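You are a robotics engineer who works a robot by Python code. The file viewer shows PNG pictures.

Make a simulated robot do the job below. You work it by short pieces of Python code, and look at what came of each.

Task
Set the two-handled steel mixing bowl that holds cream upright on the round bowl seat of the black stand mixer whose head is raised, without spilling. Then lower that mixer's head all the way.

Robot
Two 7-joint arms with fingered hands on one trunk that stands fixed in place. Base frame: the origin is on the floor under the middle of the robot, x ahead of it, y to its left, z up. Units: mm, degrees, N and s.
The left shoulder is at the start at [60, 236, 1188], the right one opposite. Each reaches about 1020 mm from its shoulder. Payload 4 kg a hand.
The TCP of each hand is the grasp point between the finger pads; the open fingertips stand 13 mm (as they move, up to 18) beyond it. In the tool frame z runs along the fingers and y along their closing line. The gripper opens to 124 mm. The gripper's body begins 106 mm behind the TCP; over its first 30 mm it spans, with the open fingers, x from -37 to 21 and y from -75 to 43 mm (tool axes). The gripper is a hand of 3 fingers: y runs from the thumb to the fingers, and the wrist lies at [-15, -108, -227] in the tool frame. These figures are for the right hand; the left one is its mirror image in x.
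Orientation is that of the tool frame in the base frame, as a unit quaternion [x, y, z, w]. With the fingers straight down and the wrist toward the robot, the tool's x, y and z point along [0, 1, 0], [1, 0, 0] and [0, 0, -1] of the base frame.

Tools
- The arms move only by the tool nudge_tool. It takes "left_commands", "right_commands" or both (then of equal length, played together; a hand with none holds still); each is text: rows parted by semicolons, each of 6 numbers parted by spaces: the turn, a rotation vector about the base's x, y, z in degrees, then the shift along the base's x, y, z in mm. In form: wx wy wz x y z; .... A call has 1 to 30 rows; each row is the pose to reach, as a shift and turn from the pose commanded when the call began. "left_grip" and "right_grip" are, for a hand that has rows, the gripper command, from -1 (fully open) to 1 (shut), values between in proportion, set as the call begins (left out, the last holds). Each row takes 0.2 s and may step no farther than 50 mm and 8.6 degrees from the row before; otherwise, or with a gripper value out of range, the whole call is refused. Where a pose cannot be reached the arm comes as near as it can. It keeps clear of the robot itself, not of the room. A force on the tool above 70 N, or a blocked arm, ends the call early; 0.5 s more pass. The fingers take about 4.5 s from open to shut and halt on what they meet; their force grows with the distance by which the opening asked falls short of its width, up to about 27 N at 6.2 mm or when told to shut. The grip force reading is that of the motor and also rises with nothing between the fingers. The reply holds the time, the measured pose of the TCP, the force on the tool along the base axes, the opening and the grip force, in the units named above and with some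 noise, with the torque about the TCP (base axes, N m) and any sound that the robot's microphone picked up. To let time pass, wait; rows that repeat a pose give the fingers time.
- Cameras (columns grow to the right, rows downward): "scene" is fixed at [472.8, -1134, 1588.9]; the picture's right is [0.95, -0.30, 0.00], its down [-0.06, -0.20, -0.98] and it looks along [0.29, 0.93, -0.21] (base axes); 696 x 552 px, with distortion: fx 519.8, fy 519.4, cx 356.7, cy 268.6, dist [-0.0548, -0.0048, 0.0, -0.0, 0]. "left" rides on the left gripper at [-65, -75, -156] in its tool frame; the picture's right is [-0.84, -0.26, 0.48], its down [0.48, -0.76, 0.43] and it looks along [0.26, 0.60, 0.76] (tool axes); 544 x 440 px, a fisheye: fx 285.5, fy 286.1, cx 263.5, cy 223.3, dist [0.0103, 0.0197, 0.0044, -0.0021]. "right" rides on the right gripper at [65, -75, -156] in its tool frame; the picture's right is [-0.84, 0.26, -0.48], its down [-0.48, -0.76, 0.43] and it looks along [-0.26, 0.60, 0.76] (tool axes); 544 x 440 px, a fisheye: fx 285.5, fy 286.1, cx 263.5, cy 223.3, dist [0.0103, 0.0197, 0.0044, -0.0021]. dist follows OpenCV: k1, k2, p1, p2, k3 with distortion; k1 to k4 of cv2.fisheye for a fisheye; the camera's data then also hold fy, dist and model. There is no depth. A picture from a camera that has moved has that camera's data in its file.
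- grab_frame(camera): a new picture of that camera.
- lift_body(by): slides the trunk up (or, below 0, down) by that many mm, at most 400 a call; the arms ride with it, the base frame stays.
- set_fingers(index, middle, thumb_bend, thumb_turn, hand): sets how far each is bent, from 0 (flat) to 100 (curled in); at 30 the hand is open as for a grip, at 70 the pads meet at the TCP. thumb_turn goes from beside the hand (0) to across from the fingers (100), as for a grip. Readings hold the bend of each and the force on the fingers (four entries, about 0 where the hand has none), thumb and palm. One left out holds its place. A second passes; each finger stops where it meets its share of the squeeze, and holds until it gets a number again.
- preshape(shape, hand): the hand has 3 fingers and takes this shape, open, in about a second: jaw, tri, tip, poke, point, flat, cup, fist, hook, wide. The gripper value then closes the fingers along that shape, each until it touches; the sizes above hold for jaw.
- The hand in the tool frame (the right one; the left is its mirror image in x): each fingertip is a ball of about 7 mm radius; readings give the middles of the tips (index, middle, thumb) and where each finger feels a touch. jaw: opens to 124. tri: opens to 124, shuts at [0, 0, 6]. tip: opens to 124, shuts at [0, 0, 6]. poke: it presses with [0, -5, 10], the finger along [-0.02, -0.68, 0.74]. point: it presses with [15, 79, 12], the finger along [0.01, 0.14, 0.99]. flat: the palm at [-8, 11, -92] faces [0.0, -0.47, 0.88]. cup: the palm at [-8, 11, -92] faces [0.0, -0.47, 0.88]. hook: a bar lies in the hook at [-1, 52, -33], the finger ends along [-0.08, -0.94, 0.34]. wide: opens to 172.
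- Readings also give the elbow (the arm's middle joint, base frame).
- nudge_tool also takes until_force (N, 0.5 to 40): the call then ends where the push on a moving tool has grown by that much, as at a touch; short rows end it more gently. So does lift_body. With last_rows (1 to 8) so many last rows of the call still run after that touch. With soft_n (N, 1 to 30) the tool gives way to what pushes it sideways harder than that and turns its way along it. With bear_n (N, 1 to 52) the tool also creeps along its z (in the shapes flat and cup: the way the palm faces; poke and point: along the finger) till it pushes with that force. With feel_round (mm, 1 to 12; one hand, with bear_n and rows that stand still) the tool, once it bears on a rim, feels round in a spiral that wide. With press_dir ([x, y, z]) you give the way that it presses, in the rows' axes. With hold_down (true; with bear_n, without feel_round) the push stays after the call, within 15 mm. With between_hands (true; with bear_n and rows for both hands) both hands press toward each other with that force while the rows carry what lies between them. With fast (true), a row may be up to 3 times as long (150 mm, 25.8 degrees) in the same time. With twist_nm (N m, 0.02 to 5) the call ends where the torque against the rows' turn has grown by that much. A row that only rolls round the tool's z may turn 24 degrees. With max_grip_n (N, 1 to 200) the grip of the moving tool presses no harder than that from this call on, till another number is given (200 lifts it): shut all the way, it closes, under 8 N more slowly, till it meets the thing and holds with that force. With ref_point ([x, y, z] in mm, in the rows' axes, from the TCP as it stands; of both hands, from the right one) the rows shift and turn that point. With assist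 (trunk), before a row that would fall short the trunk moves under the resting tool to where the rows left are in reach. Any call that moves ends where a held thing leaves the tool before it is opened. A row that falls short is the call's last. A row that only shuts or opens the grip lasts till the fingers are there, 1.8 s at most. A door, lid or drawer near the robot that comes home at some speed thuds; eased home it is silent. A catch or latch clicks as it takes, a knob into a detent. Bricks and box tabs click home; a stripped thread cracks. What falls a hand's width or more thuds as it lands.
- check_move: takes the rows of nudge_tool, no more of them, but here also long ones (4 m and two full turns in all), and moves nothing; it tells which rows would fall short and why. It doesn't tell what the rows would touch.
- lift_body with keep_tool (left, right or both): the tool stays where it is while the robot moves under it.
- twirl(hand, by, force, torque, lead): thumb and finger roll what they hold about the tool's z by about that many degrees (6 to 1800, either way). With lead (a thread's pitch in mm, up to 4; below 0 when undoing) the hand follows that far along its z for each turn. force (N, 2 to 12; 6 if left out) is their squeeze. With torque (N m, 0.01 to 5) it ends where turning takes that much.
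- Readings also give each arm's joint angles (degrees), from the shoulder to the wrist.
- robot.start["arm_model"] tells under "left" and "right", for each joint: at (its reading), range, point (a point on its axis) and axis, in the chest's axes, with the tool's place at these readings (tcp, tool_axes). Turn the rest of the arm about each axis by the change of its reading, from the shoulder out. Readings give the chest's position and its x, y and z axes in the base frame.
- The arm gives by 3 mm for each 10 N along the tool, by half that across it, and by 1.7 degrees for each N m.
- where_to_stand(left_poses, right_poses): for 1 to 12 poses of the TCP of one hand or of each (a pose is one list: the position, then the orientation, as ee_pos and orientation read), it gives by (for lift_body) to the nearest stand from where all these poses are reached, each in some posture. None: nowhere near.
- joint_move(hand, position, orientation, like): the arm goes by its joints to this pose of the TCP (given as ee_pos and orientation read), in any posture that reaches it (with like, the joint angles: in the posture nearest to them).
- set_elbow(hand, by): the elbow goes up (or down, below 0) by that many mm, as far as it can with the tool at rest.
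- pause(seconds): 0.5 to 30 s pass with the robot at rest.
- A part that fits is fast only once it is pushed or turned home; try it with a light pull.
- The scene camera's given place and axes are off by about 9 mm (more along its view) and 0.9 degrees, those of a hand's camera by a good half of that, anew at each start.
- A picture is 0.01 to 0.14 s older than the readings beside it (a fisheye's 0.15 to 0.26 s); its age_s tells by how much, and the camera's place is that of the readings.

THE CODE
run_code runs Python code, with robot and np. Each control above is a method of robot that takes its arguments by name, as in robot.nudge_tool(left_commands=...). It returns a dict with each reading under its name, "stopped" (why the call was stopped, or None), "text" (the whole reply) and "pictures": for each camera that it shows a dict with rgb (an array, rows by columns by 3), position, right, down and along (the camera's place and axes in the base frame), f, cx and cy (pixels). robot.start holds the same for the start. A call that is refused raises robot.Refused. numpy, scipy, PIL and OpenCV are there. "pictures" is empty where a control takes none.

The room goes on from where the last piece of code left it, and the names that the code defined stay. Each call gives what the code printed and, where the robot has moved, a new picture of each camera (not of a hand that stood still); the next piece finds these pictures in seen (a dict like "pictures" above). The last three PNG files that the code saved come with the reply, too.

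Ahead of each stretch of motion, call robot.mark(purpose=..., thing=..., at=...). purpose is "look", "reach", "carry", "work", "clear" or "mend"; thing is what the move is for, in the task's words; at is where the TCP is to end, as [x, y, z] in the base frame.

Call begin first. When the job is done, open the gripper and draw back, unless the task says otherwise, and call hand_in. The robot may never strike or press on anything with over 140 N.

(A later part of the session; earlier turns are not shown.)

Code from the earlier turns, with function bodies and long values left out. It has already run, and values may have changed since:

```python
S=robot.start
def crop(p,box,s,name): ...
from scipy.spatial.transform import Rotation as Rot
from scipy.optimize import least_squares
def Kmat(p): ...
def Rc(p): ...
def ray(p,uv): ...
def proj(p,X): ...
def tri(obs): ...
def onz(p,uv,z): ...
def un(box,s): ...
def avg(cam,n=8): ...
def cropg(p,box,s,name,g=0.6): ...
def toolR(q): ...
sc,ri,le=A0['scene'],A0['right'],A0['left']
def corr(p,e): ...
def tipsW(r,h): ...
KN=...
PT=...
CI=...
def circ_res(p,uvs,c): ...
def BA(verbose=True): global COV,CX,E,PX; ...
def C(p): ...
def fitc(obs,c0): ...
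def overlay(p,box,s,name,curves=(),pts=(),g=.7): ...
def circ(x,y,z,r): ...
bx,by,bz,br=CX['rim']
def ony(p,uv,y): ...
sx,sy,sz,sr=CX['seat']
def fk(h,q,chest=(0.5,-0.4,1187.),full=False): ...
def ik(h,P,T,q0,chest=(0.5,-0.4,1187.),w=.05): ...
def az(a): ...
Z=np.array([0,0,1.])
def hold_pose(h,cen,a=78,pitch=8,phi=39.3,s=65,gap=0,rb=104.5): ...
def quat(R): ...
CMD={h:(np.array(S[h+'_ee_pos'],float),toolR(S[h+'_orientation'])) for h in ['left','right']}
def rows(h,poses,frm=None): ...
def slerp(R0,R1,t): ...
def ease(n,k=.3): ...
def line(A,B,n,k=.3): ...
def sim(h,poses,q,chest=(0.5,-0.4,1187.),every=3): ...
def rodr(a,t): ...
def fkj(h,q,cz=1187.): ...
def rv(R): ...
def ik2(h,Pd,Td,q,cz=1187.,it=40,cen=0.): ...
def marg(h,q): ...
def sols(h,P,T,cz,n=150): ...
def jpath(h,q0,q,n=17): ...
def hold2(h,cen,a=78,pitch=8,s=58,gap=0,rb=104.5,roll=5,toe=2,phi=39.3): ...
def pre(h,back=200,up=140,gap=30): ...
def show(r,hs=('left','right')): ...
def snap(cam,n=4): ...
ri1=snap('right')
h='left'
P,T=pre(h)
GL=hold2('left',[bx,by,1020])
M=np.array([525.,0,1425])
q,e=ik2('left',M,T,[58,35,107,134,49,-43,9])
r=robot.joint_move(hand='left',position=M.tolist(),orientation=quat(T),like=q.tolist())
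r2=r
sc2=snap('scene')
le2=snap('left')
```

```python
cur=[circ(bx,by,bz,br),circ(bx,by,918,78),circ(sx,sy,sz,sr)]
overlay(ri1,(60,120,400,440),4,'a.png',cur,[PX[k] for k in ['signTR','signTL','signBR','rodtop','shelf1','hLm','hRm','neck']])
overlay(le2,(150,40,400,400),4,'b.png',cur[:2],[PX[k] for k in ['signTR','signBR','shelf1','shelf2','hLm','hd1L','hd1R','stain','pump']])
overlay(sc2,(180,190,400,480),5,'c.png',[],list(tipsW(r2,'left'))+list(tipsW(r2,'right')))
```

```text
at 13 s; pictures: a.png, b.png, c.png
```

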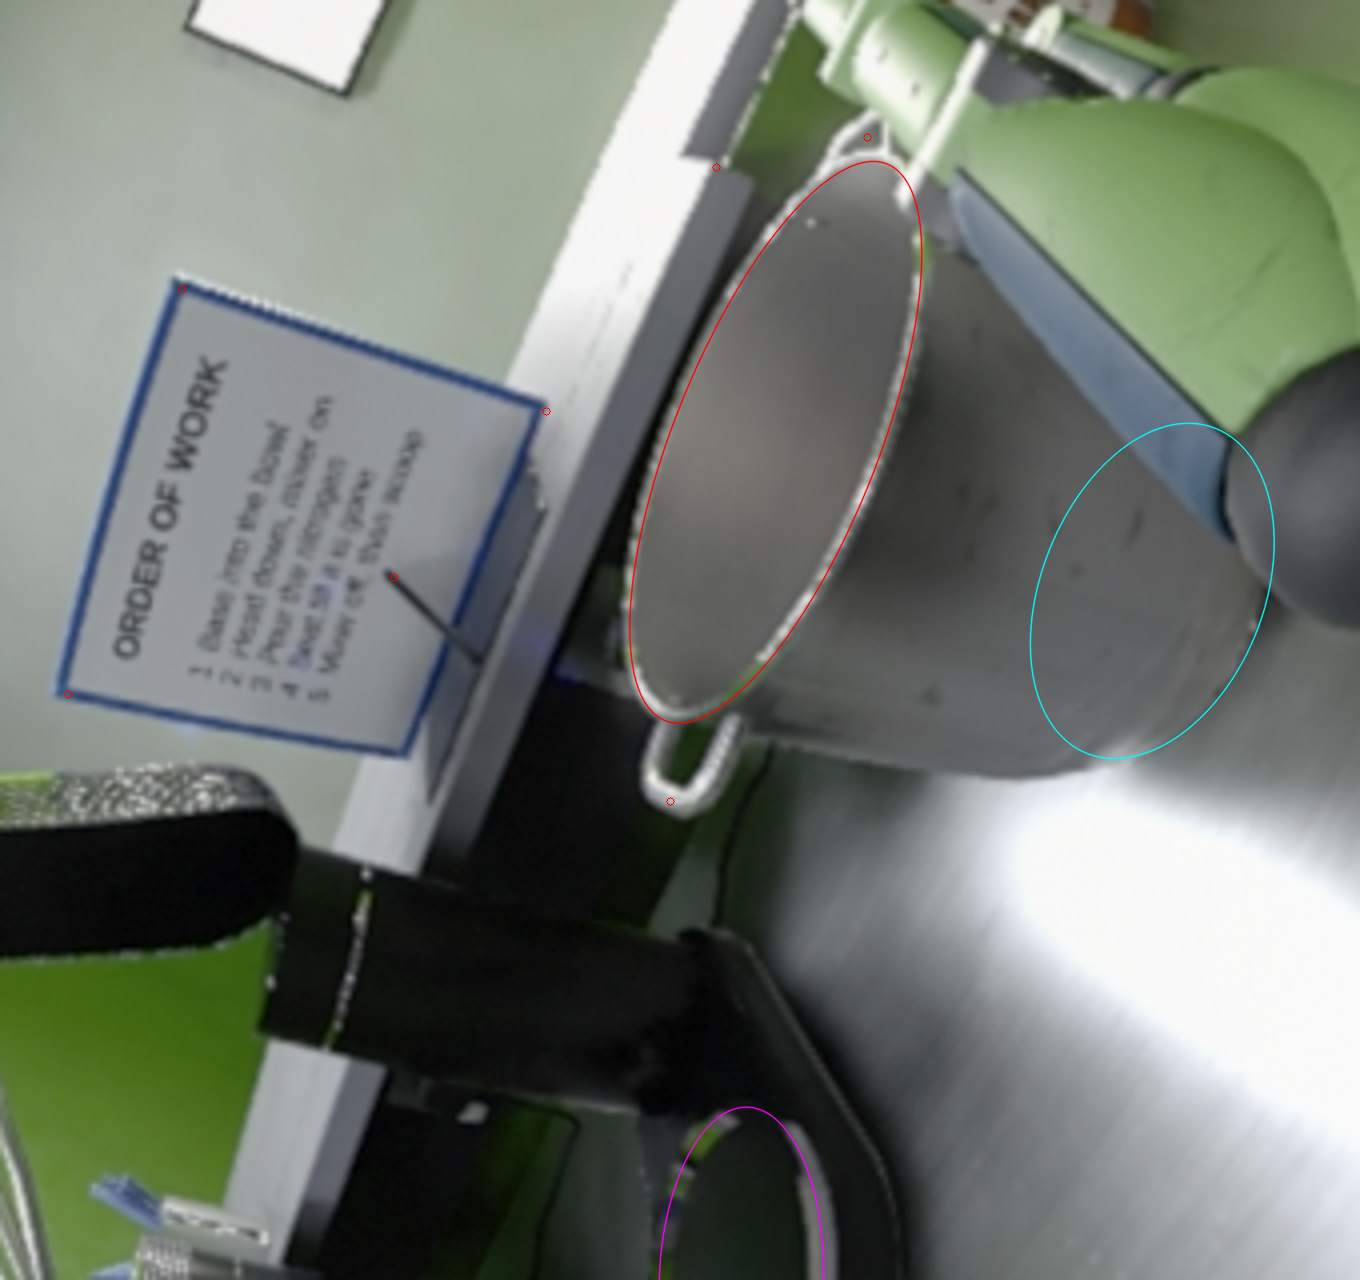

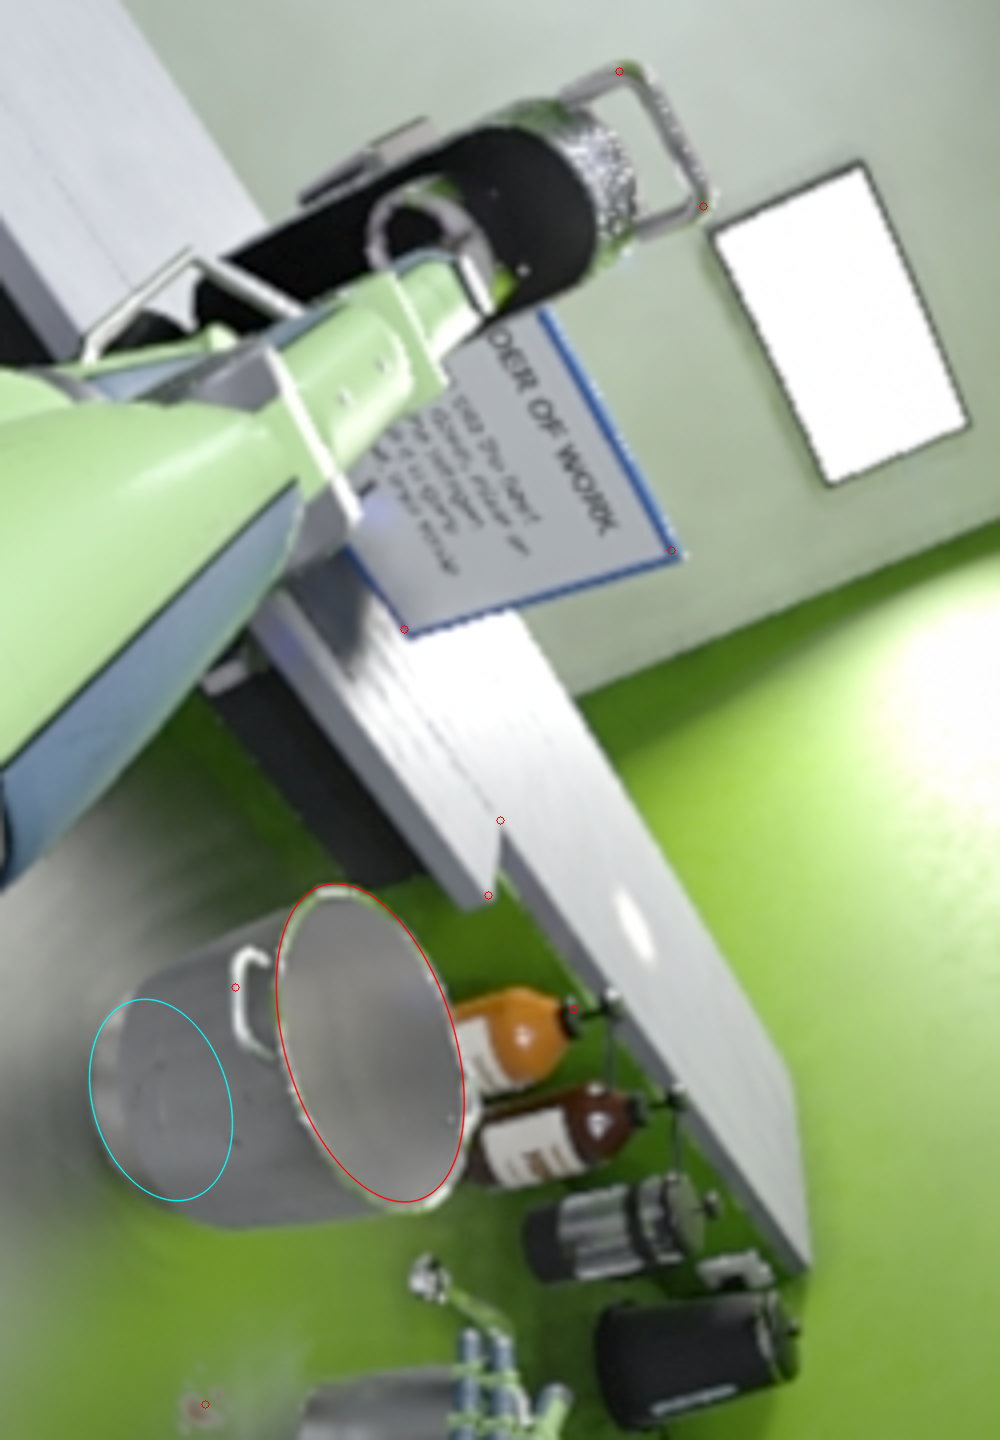

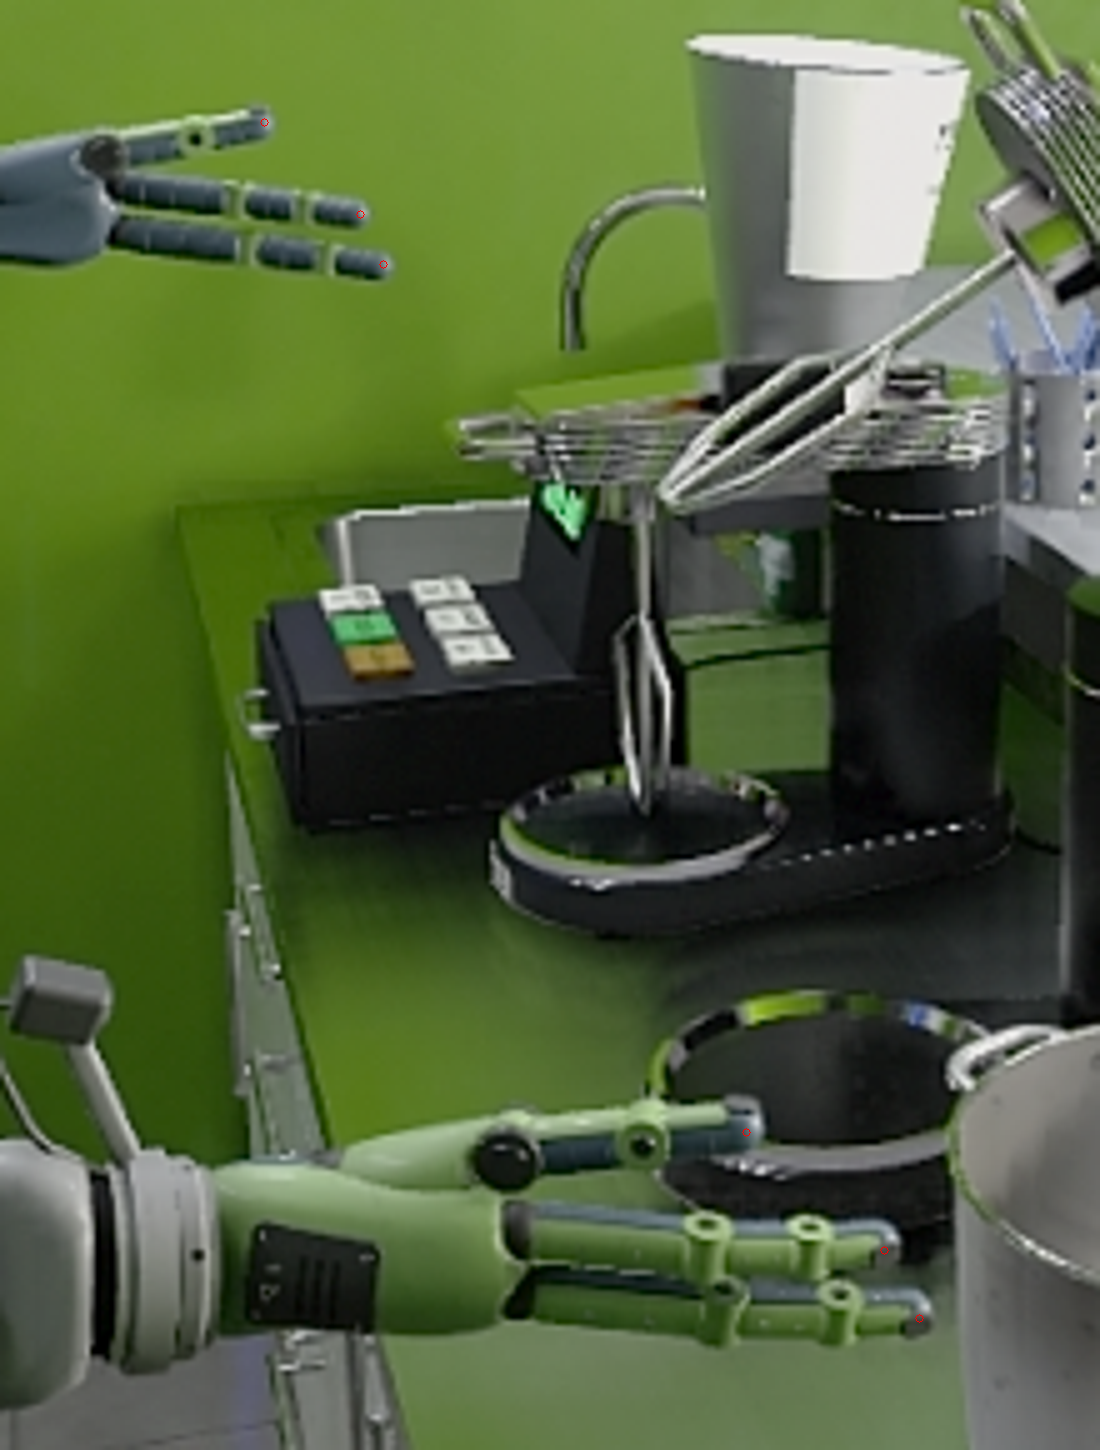

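```python
u1=un((60,120),4);u2=un((150,40),4);u3=un((180,190),5)
T2L,T2R=tipsW(r2,'left'),tipsW(r2,'right')
KN+=[(sc2,u3(356,213),T2L[0],.7),(sc2,u3(379,264),T2L[1],.7),(sc2,u3(259,123),T2L[2],.7),(sc2,u3(879,1242),T2R[0],.8),(sc2,u3(912,1310),T2R[1],.8),(sc2,u3(742,1127),T2R[2],.8)]
for k,uv in dict(signTR=(180,285),signTL=(62,691),signBR=(541,407),rodtop=(390,574),shelf1=(718,162),shelf2=(680,155),plateL=(428,803),plateR=(547,510)).items(): PT[k].append((ri1,u1(*uv)))
for k,uv in dict(signTR=(675,556),signBR=(409,635),shelf1=(491,902),shelf2=(502,828),hd1L=(629,71),hd1R=(706,205),stain=(200,1410)).items(): PT[k].append((le2,u2(*uv)))
CI['rim'][1].append((ri1,[u1(*u) for u in [(628,600),(640,500),(680,390),(735,285),(800,195),(865,156),(905,185),(920,250),(905,370),(870,480),(820,585),(770,655),(720,702),(670,716),(640,690)]]))
CI['rim'][1].append((le2,[u2(*u) for u in [(335,888),(297,912),(280,970),(286,1060),(303,1115),(345,1175),(410,1207),(452,1180),(467,1110),(455,1030),(430,975),(385,915)]]))
CI['seat'][1].append((ri1,[u1(*u) for u in [(725,1120),(700,1145),(683,1185),(668,1240),(795,1135),(815,1190),(826,1260)]]))
BA()
bx,by,bz,br=CX['rim']; sx,sy,sz,sr=CX['seat']
```

```text
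scene [ 0.07 -0.98 -0.09  9.16 -2.55 -8.21] [0.11 0.11 0.07 2.03 2.09 1.54]
right [ 0.02 -0.03 -0.52 -0.24 -0.34 -3.31] [0.08 0.08 0.09 0.88 0.98 1.36]
left [-0.35  0.29 -0.11 -2.52  0.07  8.04] [0.08 0.09 0.07 1.19 0.96 1.38]
[[-0.1, -0.1], [-0.0, -0.5], [0.4, 0.4], [0.6, -0.3], [0.5, -0.9], [-0.8, -0.4], [2.0, 0.7], [0.0, 0.2], [0.0, 0.0], [0.3, -0.1], [-0.2, 0.5], [0.2, 0.6], [-0.3, 0.0]]
signTR [1198.7 -258.3 1381.5] [1.9 1.  1. ] [[-0.0, 0.4], [0.1, -0.2], [0.1, -0.6], [-0.2, 0.1], [-0.2, -0.0]]
signTL [1197.6   30.4 1380.6] [2.8 2.  1.5] [[-0.2, -0.3], [0.2, -0.1], [0.5, 0.0]]
signBR [1276.7 -257.9 1128.1] [2.4 1.1 1.5] [[0.1, -0.8], [0.1, 0.4], [-0.1, 0.2], [0.3, -0.1], [-0.3, -0.0]]
rodtop [1250.  -113.6 1188.1] [2.6 1.5 1.4] [[-0.2, 0.1], [0.3, -0.0], [-0.3, -0.2], [0.2, -0.0]]
plateL [1151.2   -5.1 1122.3] [2.8 2.1 2.2] [[-0.1, -0.6], [0.2, -0.0], [0.7, 0.1]]
plateR [1154.  -221.3 1119.8] [2.2 1.2 1.3] [[-0.1, -0.0], [0.1, -0.2], [0.1, -0.4], [0.3, 0.2]]
shelf1 [1125.  -450.3 1117.2] [1.9 1.1 1.3] [[0.1, 0.3], [0.2, 0.1], [-0.9, -0.0], [-0.2, 0.0]]
shelf2 [1226.8 -452.1 1119.9] [2.2 1.2 1.4] [[-0.0, 0.4], [0.1, -0.1], [-0.6, 0.1], [0.1, -0.1]]
neck [ 880.3   54.3 1344.1] [1.6 1.3 1.4] [[0.1, -0.1], [0.1, -0.1], [0.1, 0.3]]
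btip [ 768.9   60.8 1273.1] [1.5 1.3 1.6] [[0.1, -0.2], [-0.0, 0.6], [-0.2, -0.1]]
bL1 [ 852.5  113.2 1326.6] [1.7 1.3 1.5] [[0.2, -0.2], [0.0, 0.1], [-0.1, 0.1]]
bR1 [ 848.1   -3.6 1326.2] [5.3 1.4 5.5] [[-0.3, 0.5], [-0.2, -0.6]]
bL3 [ 770.6   78.5 1274.8] [4.5 1.5 5.7] [[-0.3, 0.4], [-0.2, -0.5]]
bR3 [ 767.6   42.7 1274.3] [4.2 1.3 5.3] [[-0.2, 0.3], [-0.2, -0.4]]
stain [ 689.8 -462.   920. ] [3.  4.2 6. ] [[0.2, 0.0], [-0.1, 0.4], [0.2, -0.1]]
pump [1141.8 -630.7 1109.1] [2.4 1.5 1.7] [[0.1, -0.1], [-0.2, 0.2], [0.1, 0.5]]
hLa [ 815.1 -262.2 1109.5] [5.9 3.2 8.4] [[-0.2, 0.3], [-0.1, -0.3]]
hLm [ 832.2 -222.9 1105.3] [1.4 1.4 1.4] [[-0.2, -0.1], [0.2, -0.0], [0.1, -0.0]]
hRm [ 940.  -473.4 1103.3] [2.  2.4 2.1] [[0.2, -0.2], [0.3, 1.2]]
hd2L [ 730.5  472.7 1223.1] [2.1 2.7 2.6] [[-0.4, -0.2], [0.2, -0.3], [-0.0, 0.2]]
hd2R [ 727.6  404.  1225.2] [2.4 2.8 3.3] [[0.3, 0.1], [0.1, 1.8], [0.5, -0.6]]
hd1L [ 933.2   86.  1509.7] [1.8 1.1 1.2] [[-0.0, -0.1], [-0.0, -1.0], [-0.4, 0.3]]
hd1R [ 927.3   17.8 1512.3] [1.6 1.  1. ] [[-1.0, -0.8], [0.0, 0.4], [0.1, -0.6], [0.0, 0.3]]
rim [ 887.6 -348.5 1114.2  110.1] [1.1 0.6 0.7 0.4] [0.36, 0.28, 0.21, 0.66, 0.41]
seat [848.3  55.9 956.   90.7] [1.6 1.2 1.4 0.6] [0.61, 0.41, 0.36, 1.06]
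seat2 [840.7 441.5 953.6  91.3] [2.4 2.4 2.5 1.2] [0.5, 0.39, 0.55]
at 13 s; pictures: none, as the robot has not moved
```

```python
def bez(ctrl,n,k=.3):
    from math import comb
    ctrl=np.array(ctrl,float); m=len(ctrl)-1; t=np.linspace(0,1,400)
    B=sum(comb(m,i)*np.outer(t**i*(1-t)**(m-i),ctrl[i]) for i in range(m+1))
    s=np.r_[0,np.cumsum(np.linalg.norm(np.diff(B,axis=0),axis=1))]
    return np.array([np.interp(ease(n,k)*s[-1],s,B[:,j]) for j in range(3)]).T
def seg(a,b,r,n=5): return [np.r_[np.array(a)*(1-t)+np.array(b)*t,r] for t in np.linspace(0,1,n)]
FLAT=np.array(seg([11,39,-96],[11,120,-27],9)+seg([-12,39,-96],[-12,133,-20],9)+seg([48,80,-54],[38,25,-82],9)+seg([38,25,-82],[15,-25,-112],16)+seg([-8,25,-100],[-8,-40,-130],22)+seg([-12,-53,-156],[-15,-108,-227],38)+[[65,-80,-163,22]])
def handpts(h,p,R,M=FLAT):
    m=M.copy()
    if h=='left': m[:,0]*=-1
    return p+m[:,:3]@R.T,m[:,3]
def handles(c,a0=113.3):
    o=[]
    for a in [a0,a0+180]:
        k=[az(a+da)*rr for da,rr in [(-16,110),(-13,126),(-7,136),(7,136),(13,126),(16,110)]]
        for i in range(5): o+=[np.array(c)+k[i]*(1-t)+k[i+1]*t for t in np.linspace(0,1,4)]
    return np.array(o)
def clear(h,p,R):
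    X,rr=handpts(h,p,R); 
    dh=(np.linalg.norm(X[:,None]-handles([bx,by,1105])[None],axis=2).min(1)-rr-4).min()
    def cyl(cx,cy,r,top): return (np.hypot(np.maximum(np.hypot(X[:,0]-cx,X[:,1]-cy)-r,0),np.maximum(X[:,2]-top,0))-rr).min()
    return dh,cyl(bx,by,np.interp(X[:,2],[960,1114],[100,111]),1116),cyl(739,-629,62,1064),(X[:,2]-rr).min()-918
N=20; AP={}
for h in ['left','right']:
    G=hold2(h,[bx,by,1020],gap=14); c2=pre(h,back=130,up=0,gap=35)[0]
    c1=pre(h,back=240,up=60,gap=70)[0] if h=='left' else pre(h,back=170,up=50,gap=30)[0]
    AP[h]=[(p,G[1]) for p in bez([CMD[h][0],c1,c2,G[0]],N)]
    print(h,np.array([clear(h,*x) for x in AP[h]]).T.round(), np.linalg.norm(np.diff([x[0] for x in AP[h]],axis=0),axis=1).max())
    print('at grasp',clear(h,*hold2(h,[bx,by,1020])))
ex={h:[hold2(h,[bx,by,1020],gap=-8),hold2(h,[bx,by,1090],gap=-8),hold2(h,[sx,sy,1090],gap=-8),hold2(h,[sx,sy,1050],gap=-8)] for h in AP}
print(robot.check_move(left_commands=rows('left',AP['left']+ex['left']),right_commands=rows('right',AP['right']+ex['right']))['text'])
```

```text
left [[441. 430. 411. 386. 353. 314. 271. 229. 188. 150. 115.  87.  63.  50.  27.  22.  19.  18.  19.  18.]
 [458. 447. 429. 404. 372. 333. 292. 252. 213. 176. 144. 114.  84.  55.  34.  21.  16.   9.   4.   2.]
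 [714. 704. 688. 666. 638. 604. 569. 535. 503. 474. 447. 424. 405. 383. 364. 352. 343. 337. 335. 334.]
 [462. 453. 437. 416. 388. 355. 319. 283. 248. 215. 182. 152. 124. 101.  85.  77.  73.  72.  72.  72.]] 45.70629989845953
at grasp (np.float64(21.742208831253315), np.float64(-10.636920544167097), np.float64(319.6901510411376), np.float64(71.66777486337094))
right [[171. 169. 165. 160. 154. 147. 141. 134. 128. 118. 108.  98.  88.  80.  69.  57.  49.  43.  40.  39.]
 [ 80.  78.  75.  72.  69.  65.  60.  54.  48.  41.  34.  28.  22.  18.  16.  13.   9.   6.   3.   2.]
 [126. 123. 119. 113. 106. 100.  96.  95.  95.  95.  95.  95.  96.  94.  93.  94.  95.  97.  98.  98.]
 [210. 206. 198. 188. 174. 159. 142. 127. 113. 101.  92.  85.  79.  76.  73.  72.  72.  72.  72.  72.]] 19.292139134813837
at grasp (np.float64(35.22329603262562), np.float64(-10.636920544167083), np.float64(112.15382822327066), np.float64(71.66777486337094))
every row is in reach
left fingertips at the last pose, as now bent (base frame): [[919.0, 144.0, 1054.0], [929.0, 143.0, 1030.0], [877.0, 155.0, 1097.0]]
right fingertips at the last pose, as now bent (base frame): [[876.0, -54.0, 1055.0], [887.0, -56.0, 1030.0], [835.0, -46.0, 1097.0]]
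at 13 s; pictures: scene
```

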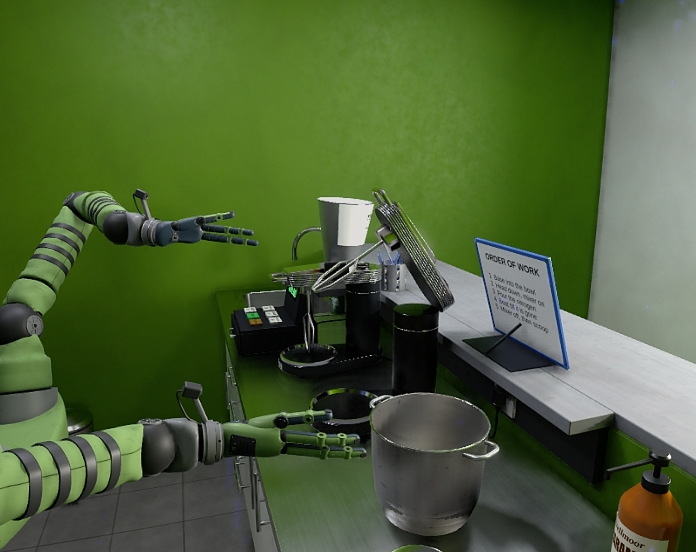

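```python
def go(paths,**kw):
    r=robot.nudge_tool(**{h+'_commands':rows(h,ps) for h,ps in paths.items()},**kw)
    for h,ps in paths.items(): CMD[h]=ps[-1]
    show(r,tuple(paths)); 
    if r['stopped']: print('STOPPED',r['stopped'])
    return r
N=22
for h in ['left','right']:
    G=hold2(h,[bx,by,1022],gap=18); c2=pre(h,back=130,up=2,gap=35)[0]
    c1=pre(h,back=240,up=60,gap=70)[0] if h=='left' else pre(h,back=170,up=50,gap=30)[0]
    AP[h]=[(p,G[1]) for p in bez([CMD[h][0],c1,c2,G[0]],N)]
robot.mark(purpose='reach',thing='two-handled steel mixing bowl',at=[round(float(v)) for v in hold2('right',[bx,by,1022])[0]])
r=go(AP); r3=r
```

```text
t 17.8 stopped None chest [2.9, -2.4, 1187.6]
left [865.4, -309.9, 1034.1] dev [ 0.5 -0.5  0.4] rot [0.1 0.1 0. ] F [0.3, 0.6, 0.4] T [0.01, 0.0, 0.01] 
   ff [0.1, 0.0, 0.0, 0.0, 0.1, 0.0] q [-7.1, 98.0, 53.3, 48.5, -7.6, -30.1, 27.6] el [444.3, 132.1, 1143.0] 
   tips [[-11.4, 121.0, -26.1], [10.8, 133.0, -20.3], [-48.1, 81.6, -53.4]] w 0.0 gf 0.0
right [850.3, -374.4, 1033.2] dev [-0.7  0.6 -0.5] rot [-0.   0.1  0.2] F [0.0, 0.0, 0.5] T [-0.01, -0.01, -0.05] 
   ff [0.0, 0.0, 0.1, 0.1, 0.0, 0.0] q [64.4, 80.7, 70.6, 90.0, -17.5, -22.7, 18.7] el [265.9, -571.7, 1120.8] 
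   tips [[11.3, 120.3, -27.3], [-11.7, 132.9, -19.8], [47.8, 80.4, -54.3]] w 117.9 gf 0.0
{"left joints allow a turn about the tool's z of": [40.0, -30.0], "right joints allow a turn about the tool's z of": [140.0, -20.0]}
at 18 s; pictures: scene, right, left
```

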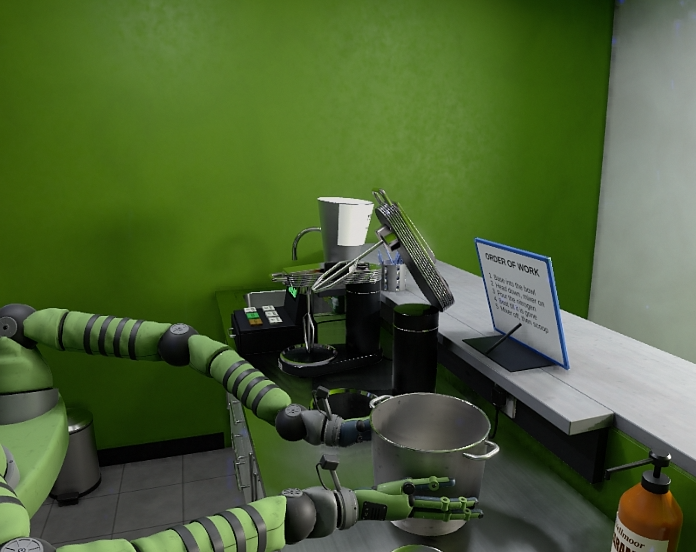

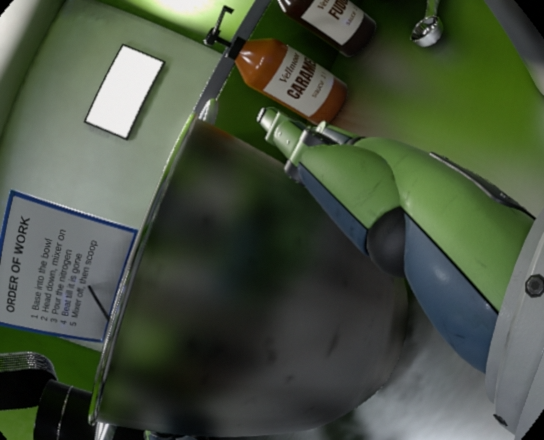

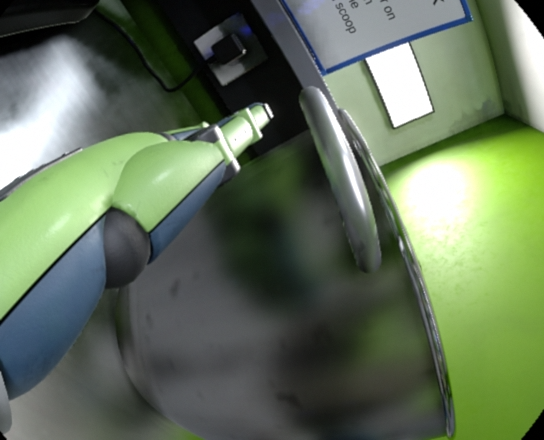

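```python
sc3,ri3,le3=snap('scene'),snap('right'),snap('left')
cen=np.array([bx,by,1022.]); HS=['left','right']
r=go({h:line(CMD[h],hold2(h,cen,gap=-3),6) for h in HS}); print(r['text'])
```

```text
t 19.6 stopped None chest [2.6, -2.4, 1187.6]
left [863.6, -324.5, 1033.6] dev [ 3.1  5.5 -0.1] rot [-0.3  0.1  0.8] F [0.7, 10.2, 0.6] T [-0.26, 0.03, 0.11] 
   ff [0.0, 0.1, 0.1, 0.0, 9.5, 0.0] q [-9.6, 99.4, 53.5, 45.3, -6.9, -30.5, 27.8] el [438.7, 114.5, 1138.7] 
   tips [[-11.4, 121.0, -26.1], [10.8, 133.0, -20.3], [-48.1, 81.6, -53.4]] w 0.0 gf 0.0
right [854.2, -359.9, 1034.2] dev [-1.1 -5.5  0.5] rot [ 0.4  0.1 -0.5] F [-2.3, -9.0, 0.6] T [0.23, -0.04, -0.15] 
   ff [0.0, 0.0, 0.0, 0.0, 9.4, 0.0] q [62.9, 80.9, 70.0, 90.3, -16.8, -25.2, 18.6] el [270.2, -565.6, 1120.7] 
   tips [[11.3, 120.3, -27.3], [-11.7, 132.9, -19.8], [47.8, 80.4, -54.3]] w 117.9 gf 0.1
{'left_touch': [None, None, [-38.5, 50.8, -64.3]], 'right_touch': [None, None, [40.4, 55.0, -60.1]], "left joints allow a turn about the tool's z of": [40.0, -30.0], "right joints allow a turn about the tool's z of": [150.0, -30.0]}
time_s: 19.6
left_ee_pos: [863.6, -324.5, 1033.6]
left_orientation: [0.328, 0.633, -0.422, 0.56]
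left_contact_force: [0.7, 10.2, 0.6]
left_torque: [-0.26, 0.03, 0.11]
left_width: 0.0
left_grip_force: 0.0
left_shape: flat
left_bend: [0.0, 0.0, 95.0, 0.0]
left_finger forces: [0.0, 0.1, 0.1, 0.0, 9.5, 0.0]
left_fingertips: [[-11.4, 121.0, -26.1], [10.8, 133.0, -20.3], [-48.1, 81.6, -53.4]]
left_touch: [-, -, [-38.5, 50.8, -64.3]]
left_joint angles: [-9.6, 99.4, 53.5, 45.3, -6.9, -30.5, 27.8]
left_elbow: [438.7, 114.5, 1138.7]
right_ee_pos: [854.2, -359.9, 1034.2]
right_orientation: [0.687, 0.19, 0.634, -0.298]
right_contact_force: [-2.3, -9.0, 0.6]
right_torque: [0.23, -0.04, -0.15]
right_width: 117.9
right_grip_force: 0.1
right_shape: flat
right_bend: [0.0, 0.0, 97.0, 0.0]
right_finger forces: [0.0, 0.0, 0.0, 0.0, 9.4, 0.0]
right_fingertips: [[11.3, 120.3, -27.3], [-11.7, 132.9, -19.8], [47.8, 80.4, -54.3]]
right_touch: [-, -, [40.4, 55.0, -60.1]]
right_joint angles: [62.9, 80.9, 70.0, 90.3, -16.8, -25.2, 18.6]
right_elbow: [270.2, -565.6, 1120.7]
left joints allow a turn about the tool's z of: [40.0, -30.0]
right joints allow a turn about the tool's z of: [150.0, -30.0]
trunk travel left (down, up): [-551.0, 39.0]
chest position: [2.6, -2.4, 1187.6]
chest axes: [[1.0, 0.0, -0.0026], [0.0, 1.0, 0.0017], [0.0026, -0.0017, 1.0]]
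at 20 s; pictures: scene, right, left
```

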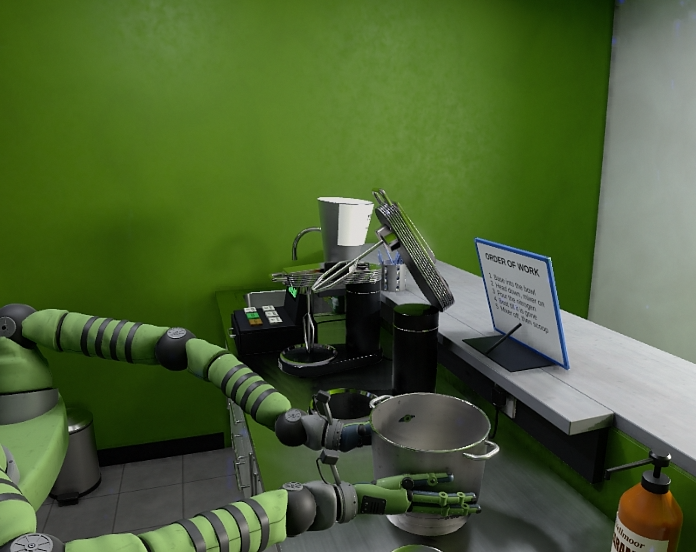

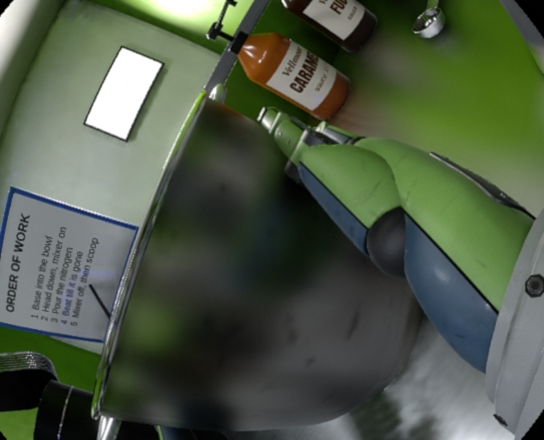

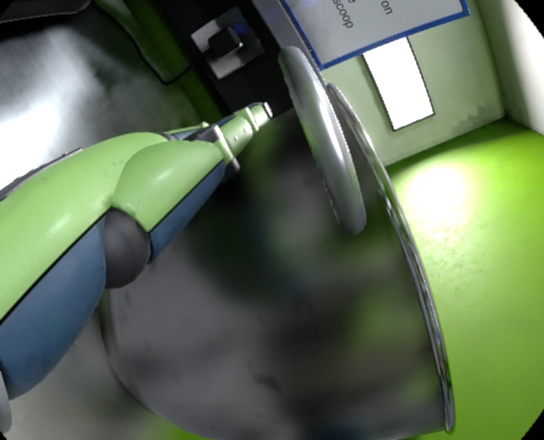

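```python
r=robot.set_fingers(index=11,middle=13,hand='right'); show(r)
r=robot.set_fingers(index=11,middle=13,hand='left'); show(r); print(r['left_bend'],r['right_bend'],r['left_shape'])
```

```text
t 21.1 stopped None chest [3.0, -2.5, 1187.6]
left [863.7, -323.2, 1033.1] dev [ 3.2  6.8 -0.6] rot [-0.6  0.1  1.1] F [-0.7, 11.7, 0.5] T [-0.31, -0.07, 0.35] 
   ff [0.0, 0.1, 0.0, 0.1, 11.6, 0.0] q [-9.4, 99.5, 53.6, 45.7, -7.2, -31.1, 28.1] el [437.6, 114.8, 1135.6] 
   tips [[-11.4, 121.0, -26.1], [10.8, 133.0, -20.3], [-47.7, 80.3, -54.8]] w 0.0 gf 0.0
right [856.8, -363.7, 1034.2] dev [ 1.5 -9.3  0.5] rot [-0.1  0.1 -1.5] F [2.4, -12.8, 0.4] T [-0.06, 0.01, -0.42] 
   ff [10.2, 2.4, 0.0, 0.0, 0.6, 0.0] q [62.8, 80.6, 69.7, 90.5, -16.4, -26.4, 18.4] el [274.9, -565.1, 1121.4] 
   tips [[10.2, 103.4, -11.1], [-10.1, 110.2, -2.8], [47.5, 80.4, -53.8]] w 46.3 gf 6.5
{'left_mean force': [0.4, 10.8, -0.15], 'left_touch': [None, None, [-38.7, 48.6, -63.2]], 'right_mean force': [-1.44, -10.93, 0.68], 'right_touch': [[10.7, 89.5, -29.7], [-10.0, 105.6, -1.5], [39.1, 53.5, -58.8]]}
t 22.5 stopped None chest [3.1, -2.5, 1187.6]
left [865.4, -322.6, 1031.7] dev [ 4.9  7.4 -2. ] rot [ 0.1 -0.   1.9] F [1.6, 12.8, 0.1] T [-0.11, -0.11, 0.64] 
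   ff [3.5, 4.6, 0.0, 0.0, 5.2, 0.0] q [-9.8, 99.3, 53.2, 45.4, -5.9, -31.7, 27.0] el [441.0, 117.5, 1137.4] 
   tips [[-11.9, 105.5, -12.4], [9.9, 111.3, -4.5], [-49.0, 80.8, -54.3]] w 47.5 gf 6.7
right [856.1, -364.3, 1034.1] dev [ 0.8 -9.9  0.4] rot [-0.3  0.2 -1.7] F [1.0, -13.5, -0.6] T [-0.16, 0.03, -0.7] 
   ff [5.1, 8.3, 0.0, 0.0, 0.0, 0.0] q [62.7, 80.5, 69.5, 90.7, -16.3, -27.1, 18.2] el [276.9, -564.6, 1120.8] 
   tips [[9.8, 103.9, -10.2], [-10.6, 107.4, -1.8], [47.5, 80.4, -53.8]] w 46.8 gf 5.8
{'left_mean force': [1.24, 11.71, 0.19], 'left_touch': [[-11.0, 82.7, -37.3], [10.1, 105.6, -3.1], [-37.9, 47.2, -64.3]], 'right_mean force': [0.59, -12.11, -0.2], 'right_touch': [[9.4, 87.0, -30.0], [-10.0, 103.7, -0.1], None]}
[9.0, 11.0, 98.0, 0.0] [11.0, 13.0, 97.0, 1.0] fingers
at 23 s; pictures: scene, right, left
```

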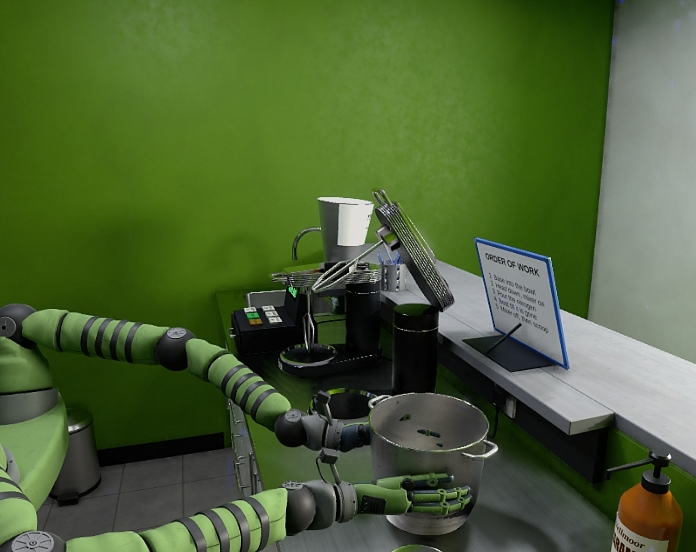

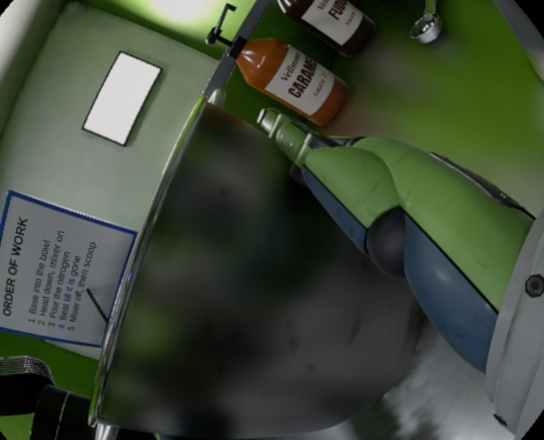

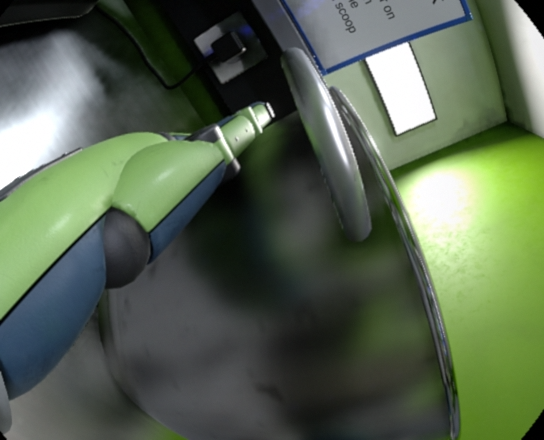

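```python
r=go({h:line(CMD[h],hold2(h,cen,gap=-12),3,.01) for h in HS})
sq=(np.array(r['left_contact_force'])-r['right_contact_force'])@az(78)/2; print('squeeze',sq)
r4=r; sc4,ri4,le4=snap('scene'),snap('right'),snap('left')
def shift(d,n,k=.3): return {h:line(CMD[h],(CMD[h][0]+np.array(d,float),CMD[h][1]),n,k) for h in HS}
if 18<sq<35:
    robot.mark(purpose='carry',thing='two-handled steel mixing bowl',at=[round(float(v)) for v in np.array(r['right_ee_pos'])+[sx-bx,sy-by,32]])
    r=go(shift([0,0,35],6)); r5=r; sc5,ri5,le5=snap('scene'),snap('right'),snap('left')
```

```text
t 23.8 stopped None chest [2.9, -2.3, 1187.6]
left [865.9, -324.1, 1032.9] dev [ 7.3 14.7 -0.8] rot [-0.6  0.   2.4] F [3.4, 22.1, -0.3] T [-0.2, 0.05, 0.82] 
   ff [10.1, 4.4, 0.0, 0.0, 7.7, 0.0] q [-10.4, 99.7, 53.4, 44.5, -5.6, -32.0, 27.3] el [435.3, 110.4, 1136.3] 
   tips [[-11.9, 105.5, -12.4], [9.4, 109.4, -2.3], [-47.2, 80.9, -53.8]] w 47.4 gf 11.0
right [856.8, -362.8, 1033.0] dev [ -0.4 -17.2  -0.7] rot [-0.1  0.1 -2.5] F [-3.6, -20.0, -0.1] T [-0.05, 0.0, -0.87] 
   ff [2.9, 8.9, 0.0, 0.1, 7.9, 0.0] q [62.4, 80.5, 69.3, 90.9, -15.8, -28.1, 18.2] el [273.0, -566.1, 1120.4] 
   tips [[10.4, 105.6, -12.3], [-9.6, 109.7, -2.4], [47.5, 80.4, -53.8]] w 45.6 gf 10.1
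{'left_touch': [[-10.8, 81.0, -41.6], [10.3, 103.5, -5.2], [-36.9, 45.3, -67.2]], 'right_touch': [[10.3, 87.8, -32.1], [-9.4, 104.6, 0.3], [37.9, 54.2, -60.3]], "left joints allow a turn about the tool's z of": [40.0, -30.0], "right joints allow a turn about the tool's z of": [150.0, -30.0]}
squeeze 21.317697913308766
t 25.6 stopped None chest [4.5, -3.0, 1186.6]
left [866.3, -323.4, 1065.2] dev [ 7.7 15.4 -3.5] rot [-0.8  0.3  2.6] F [4.2, 20.1, -4.8] T [-0.47, 0.22, 0.75] 
   ff [4.2, 7.8, 0.1, 0.1, 11.2, 0.0] q [-10.3, 96.2, 52.9, 47.7, -0.7, -33.0, 24.6] el [440.9, 117.5, 1161.2] 
   tips [[-10.1, 103.2, -12.2], [10.3, 107.8, -2.7], [-47.9, 81.5, -55.1]] w 47.2 gf 11.5
right [856.6, -361.1, 1065.8] dev [ -0.6 -15.5  -2.9] rot [ 0.9  0.5 -2.5] F [-4.3, -20.9, -5.6] T [0.5, 0.04, -0.82] 
   ff [5.0, 5.3, 0.0, 0.0, 11.6, 0.0] q [61.7, 76.0, 69.0, 92.9, -10.9, -29.2, 18.8] el [274.9, -570.7, 1153.2] 
   tips [[12.2, 104.5, -10.8], [-9.9, 109.2, -3.1], [46.0, 80.8, -53.5]] w 44.2 gf 12.1
{'left_touch': [[-9.6, 99.5, -9.3], [10.4, 102.0, -6.0], [-36.1, 44.0, -67.5]], 'right_touch': [[12.2, 87.1, -33.3], [-10.4, 104.3, -1.3], [38.2, 53.2, -61.7]], "left joints allow a turn about the tool's z of": [40.0, -70.0], "right joints allow a turn about the tool's z of": [160.0, -30.0]}
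at 26 s; pictures: scene, right, left
```

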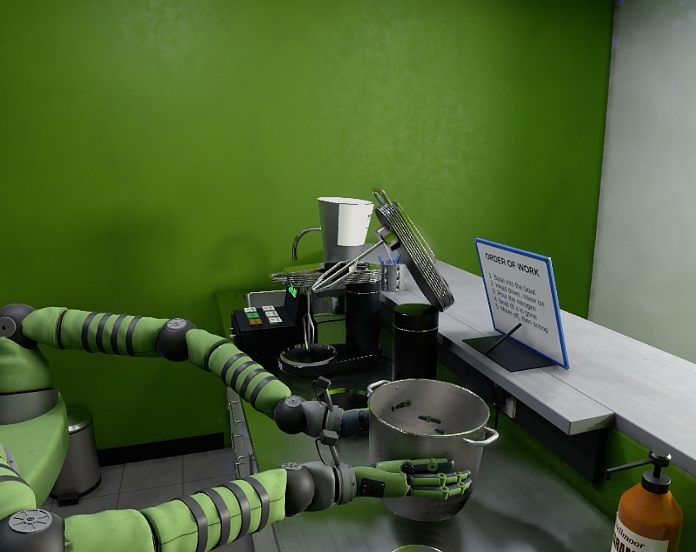

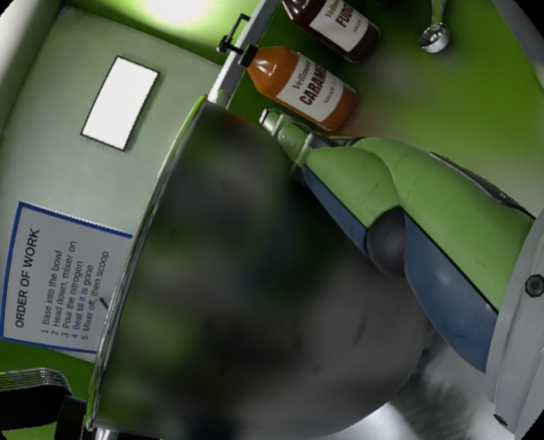

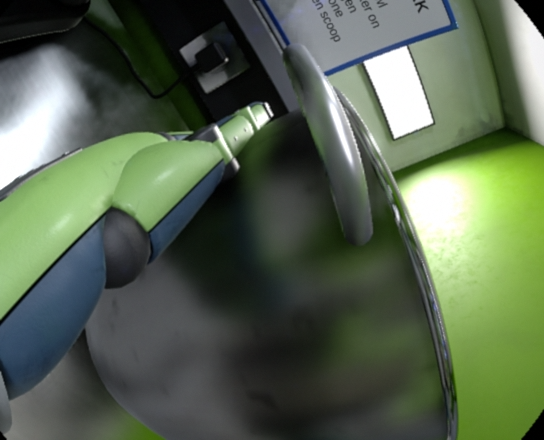

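```python
from scipy.ndimage import map_coordinates, gaussian_filter1d
def circ5(c,r,dz=0,n=121):
    t=np.linspace(0,2*np.pi,n); R=Rot.from_rotvec(np.radians([c[3],c[4],0])).as_matrix()
    return np.c_[r*np.cos(t),r*np.sin(t),np.full(n,dz)]@R.T+c[:3]
def curve_res(p,uvs,Cv):
    U=proj(p,Cv); uvs=np.array(uvs)
    D=uvs[:,None]-((U[1:]+U[:-1])/2)[None]; i=np.argmin((D**2).sum(-1),1)
    T=U[i+1]-U[i]; T/=np.linalg.norm(T,axis=1)[:,None]; d=uvs-U[i]
    return d[:,0]*T[:,1]-d[:,1]*T[:,0]
def rimpts(p,c,w):
    q=C(p); U=proj(q,circ5(c,br,n=181))[:-1]; T=np.roll(U,-1,0)-np.roll(U,1,0); T/=np.linalg.norm(T,axis=1)[:,None]; Nn=np.c_[-T[:,1],T[:,0]]
    g=p['rgb'].astype(float).mean(2); s=np.arange(-w-3,w+3.01,.25); out=[]
    for u,n in zip(U,Nn):
        v=map_coordinates(g,[u[1]+s*n[1],u[0]+s*n[0]],order=1); v=gaussian_filter1d(v,2)
        rd=v[12:-12]-np.maximum(v[3:-21],v[21:-3]); i=rd.argmax()
        if rd[i]>18: out.append(u+n*s[12+i])
    return np.array(out)
def fitrim(p,c,ws=(6,3,2)):
    c=np.array(c,float)
    for w in ws:
        u=rimpts(p,c,w); o=least_squares(lambda c:curve_res(C(p),u,circ5(c,br,n=361)),c,loss='soft_l1',f_scale=.4); c=o.x
    return c,len(u),round(float(np.sqrt(np.mean(o.fun**2))),2)
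for n,p,dz in [('start',sc,0),('squeezed',sc4,0),('lifted',sc5,30)]: print(n,fitrim(p,[bx,by,bz+dz,0,0]))
c5=fitrim(sc5,[bx,by,bz+30,0,0])[0]
cv=[circ5(c5,br),circ5(c5,76,-195),circ5(c5,100,-149)]
overlay(sc5,(340,360,520,540),6,'a.png',cv); overlay(ri5,(0,0,544,440),2,'b.png',cv); overlay(le5,(0,0,544,440),2,'c.png',cv)
```

```text
start (array([ 869.1, -375.4, 1132. ,   -1.1,    1.5]), 130, 0.84)
squeezed (array([ 873.3, -361.3, 1123.4,   -0.7,    0.9]), 116, 0.81)
lifted (array([ 873.3, -364. , 1154.3,    0.3,    2.8]), 116, 0.71)
at 26 s; pictures: a.png, b.png, c.png
```

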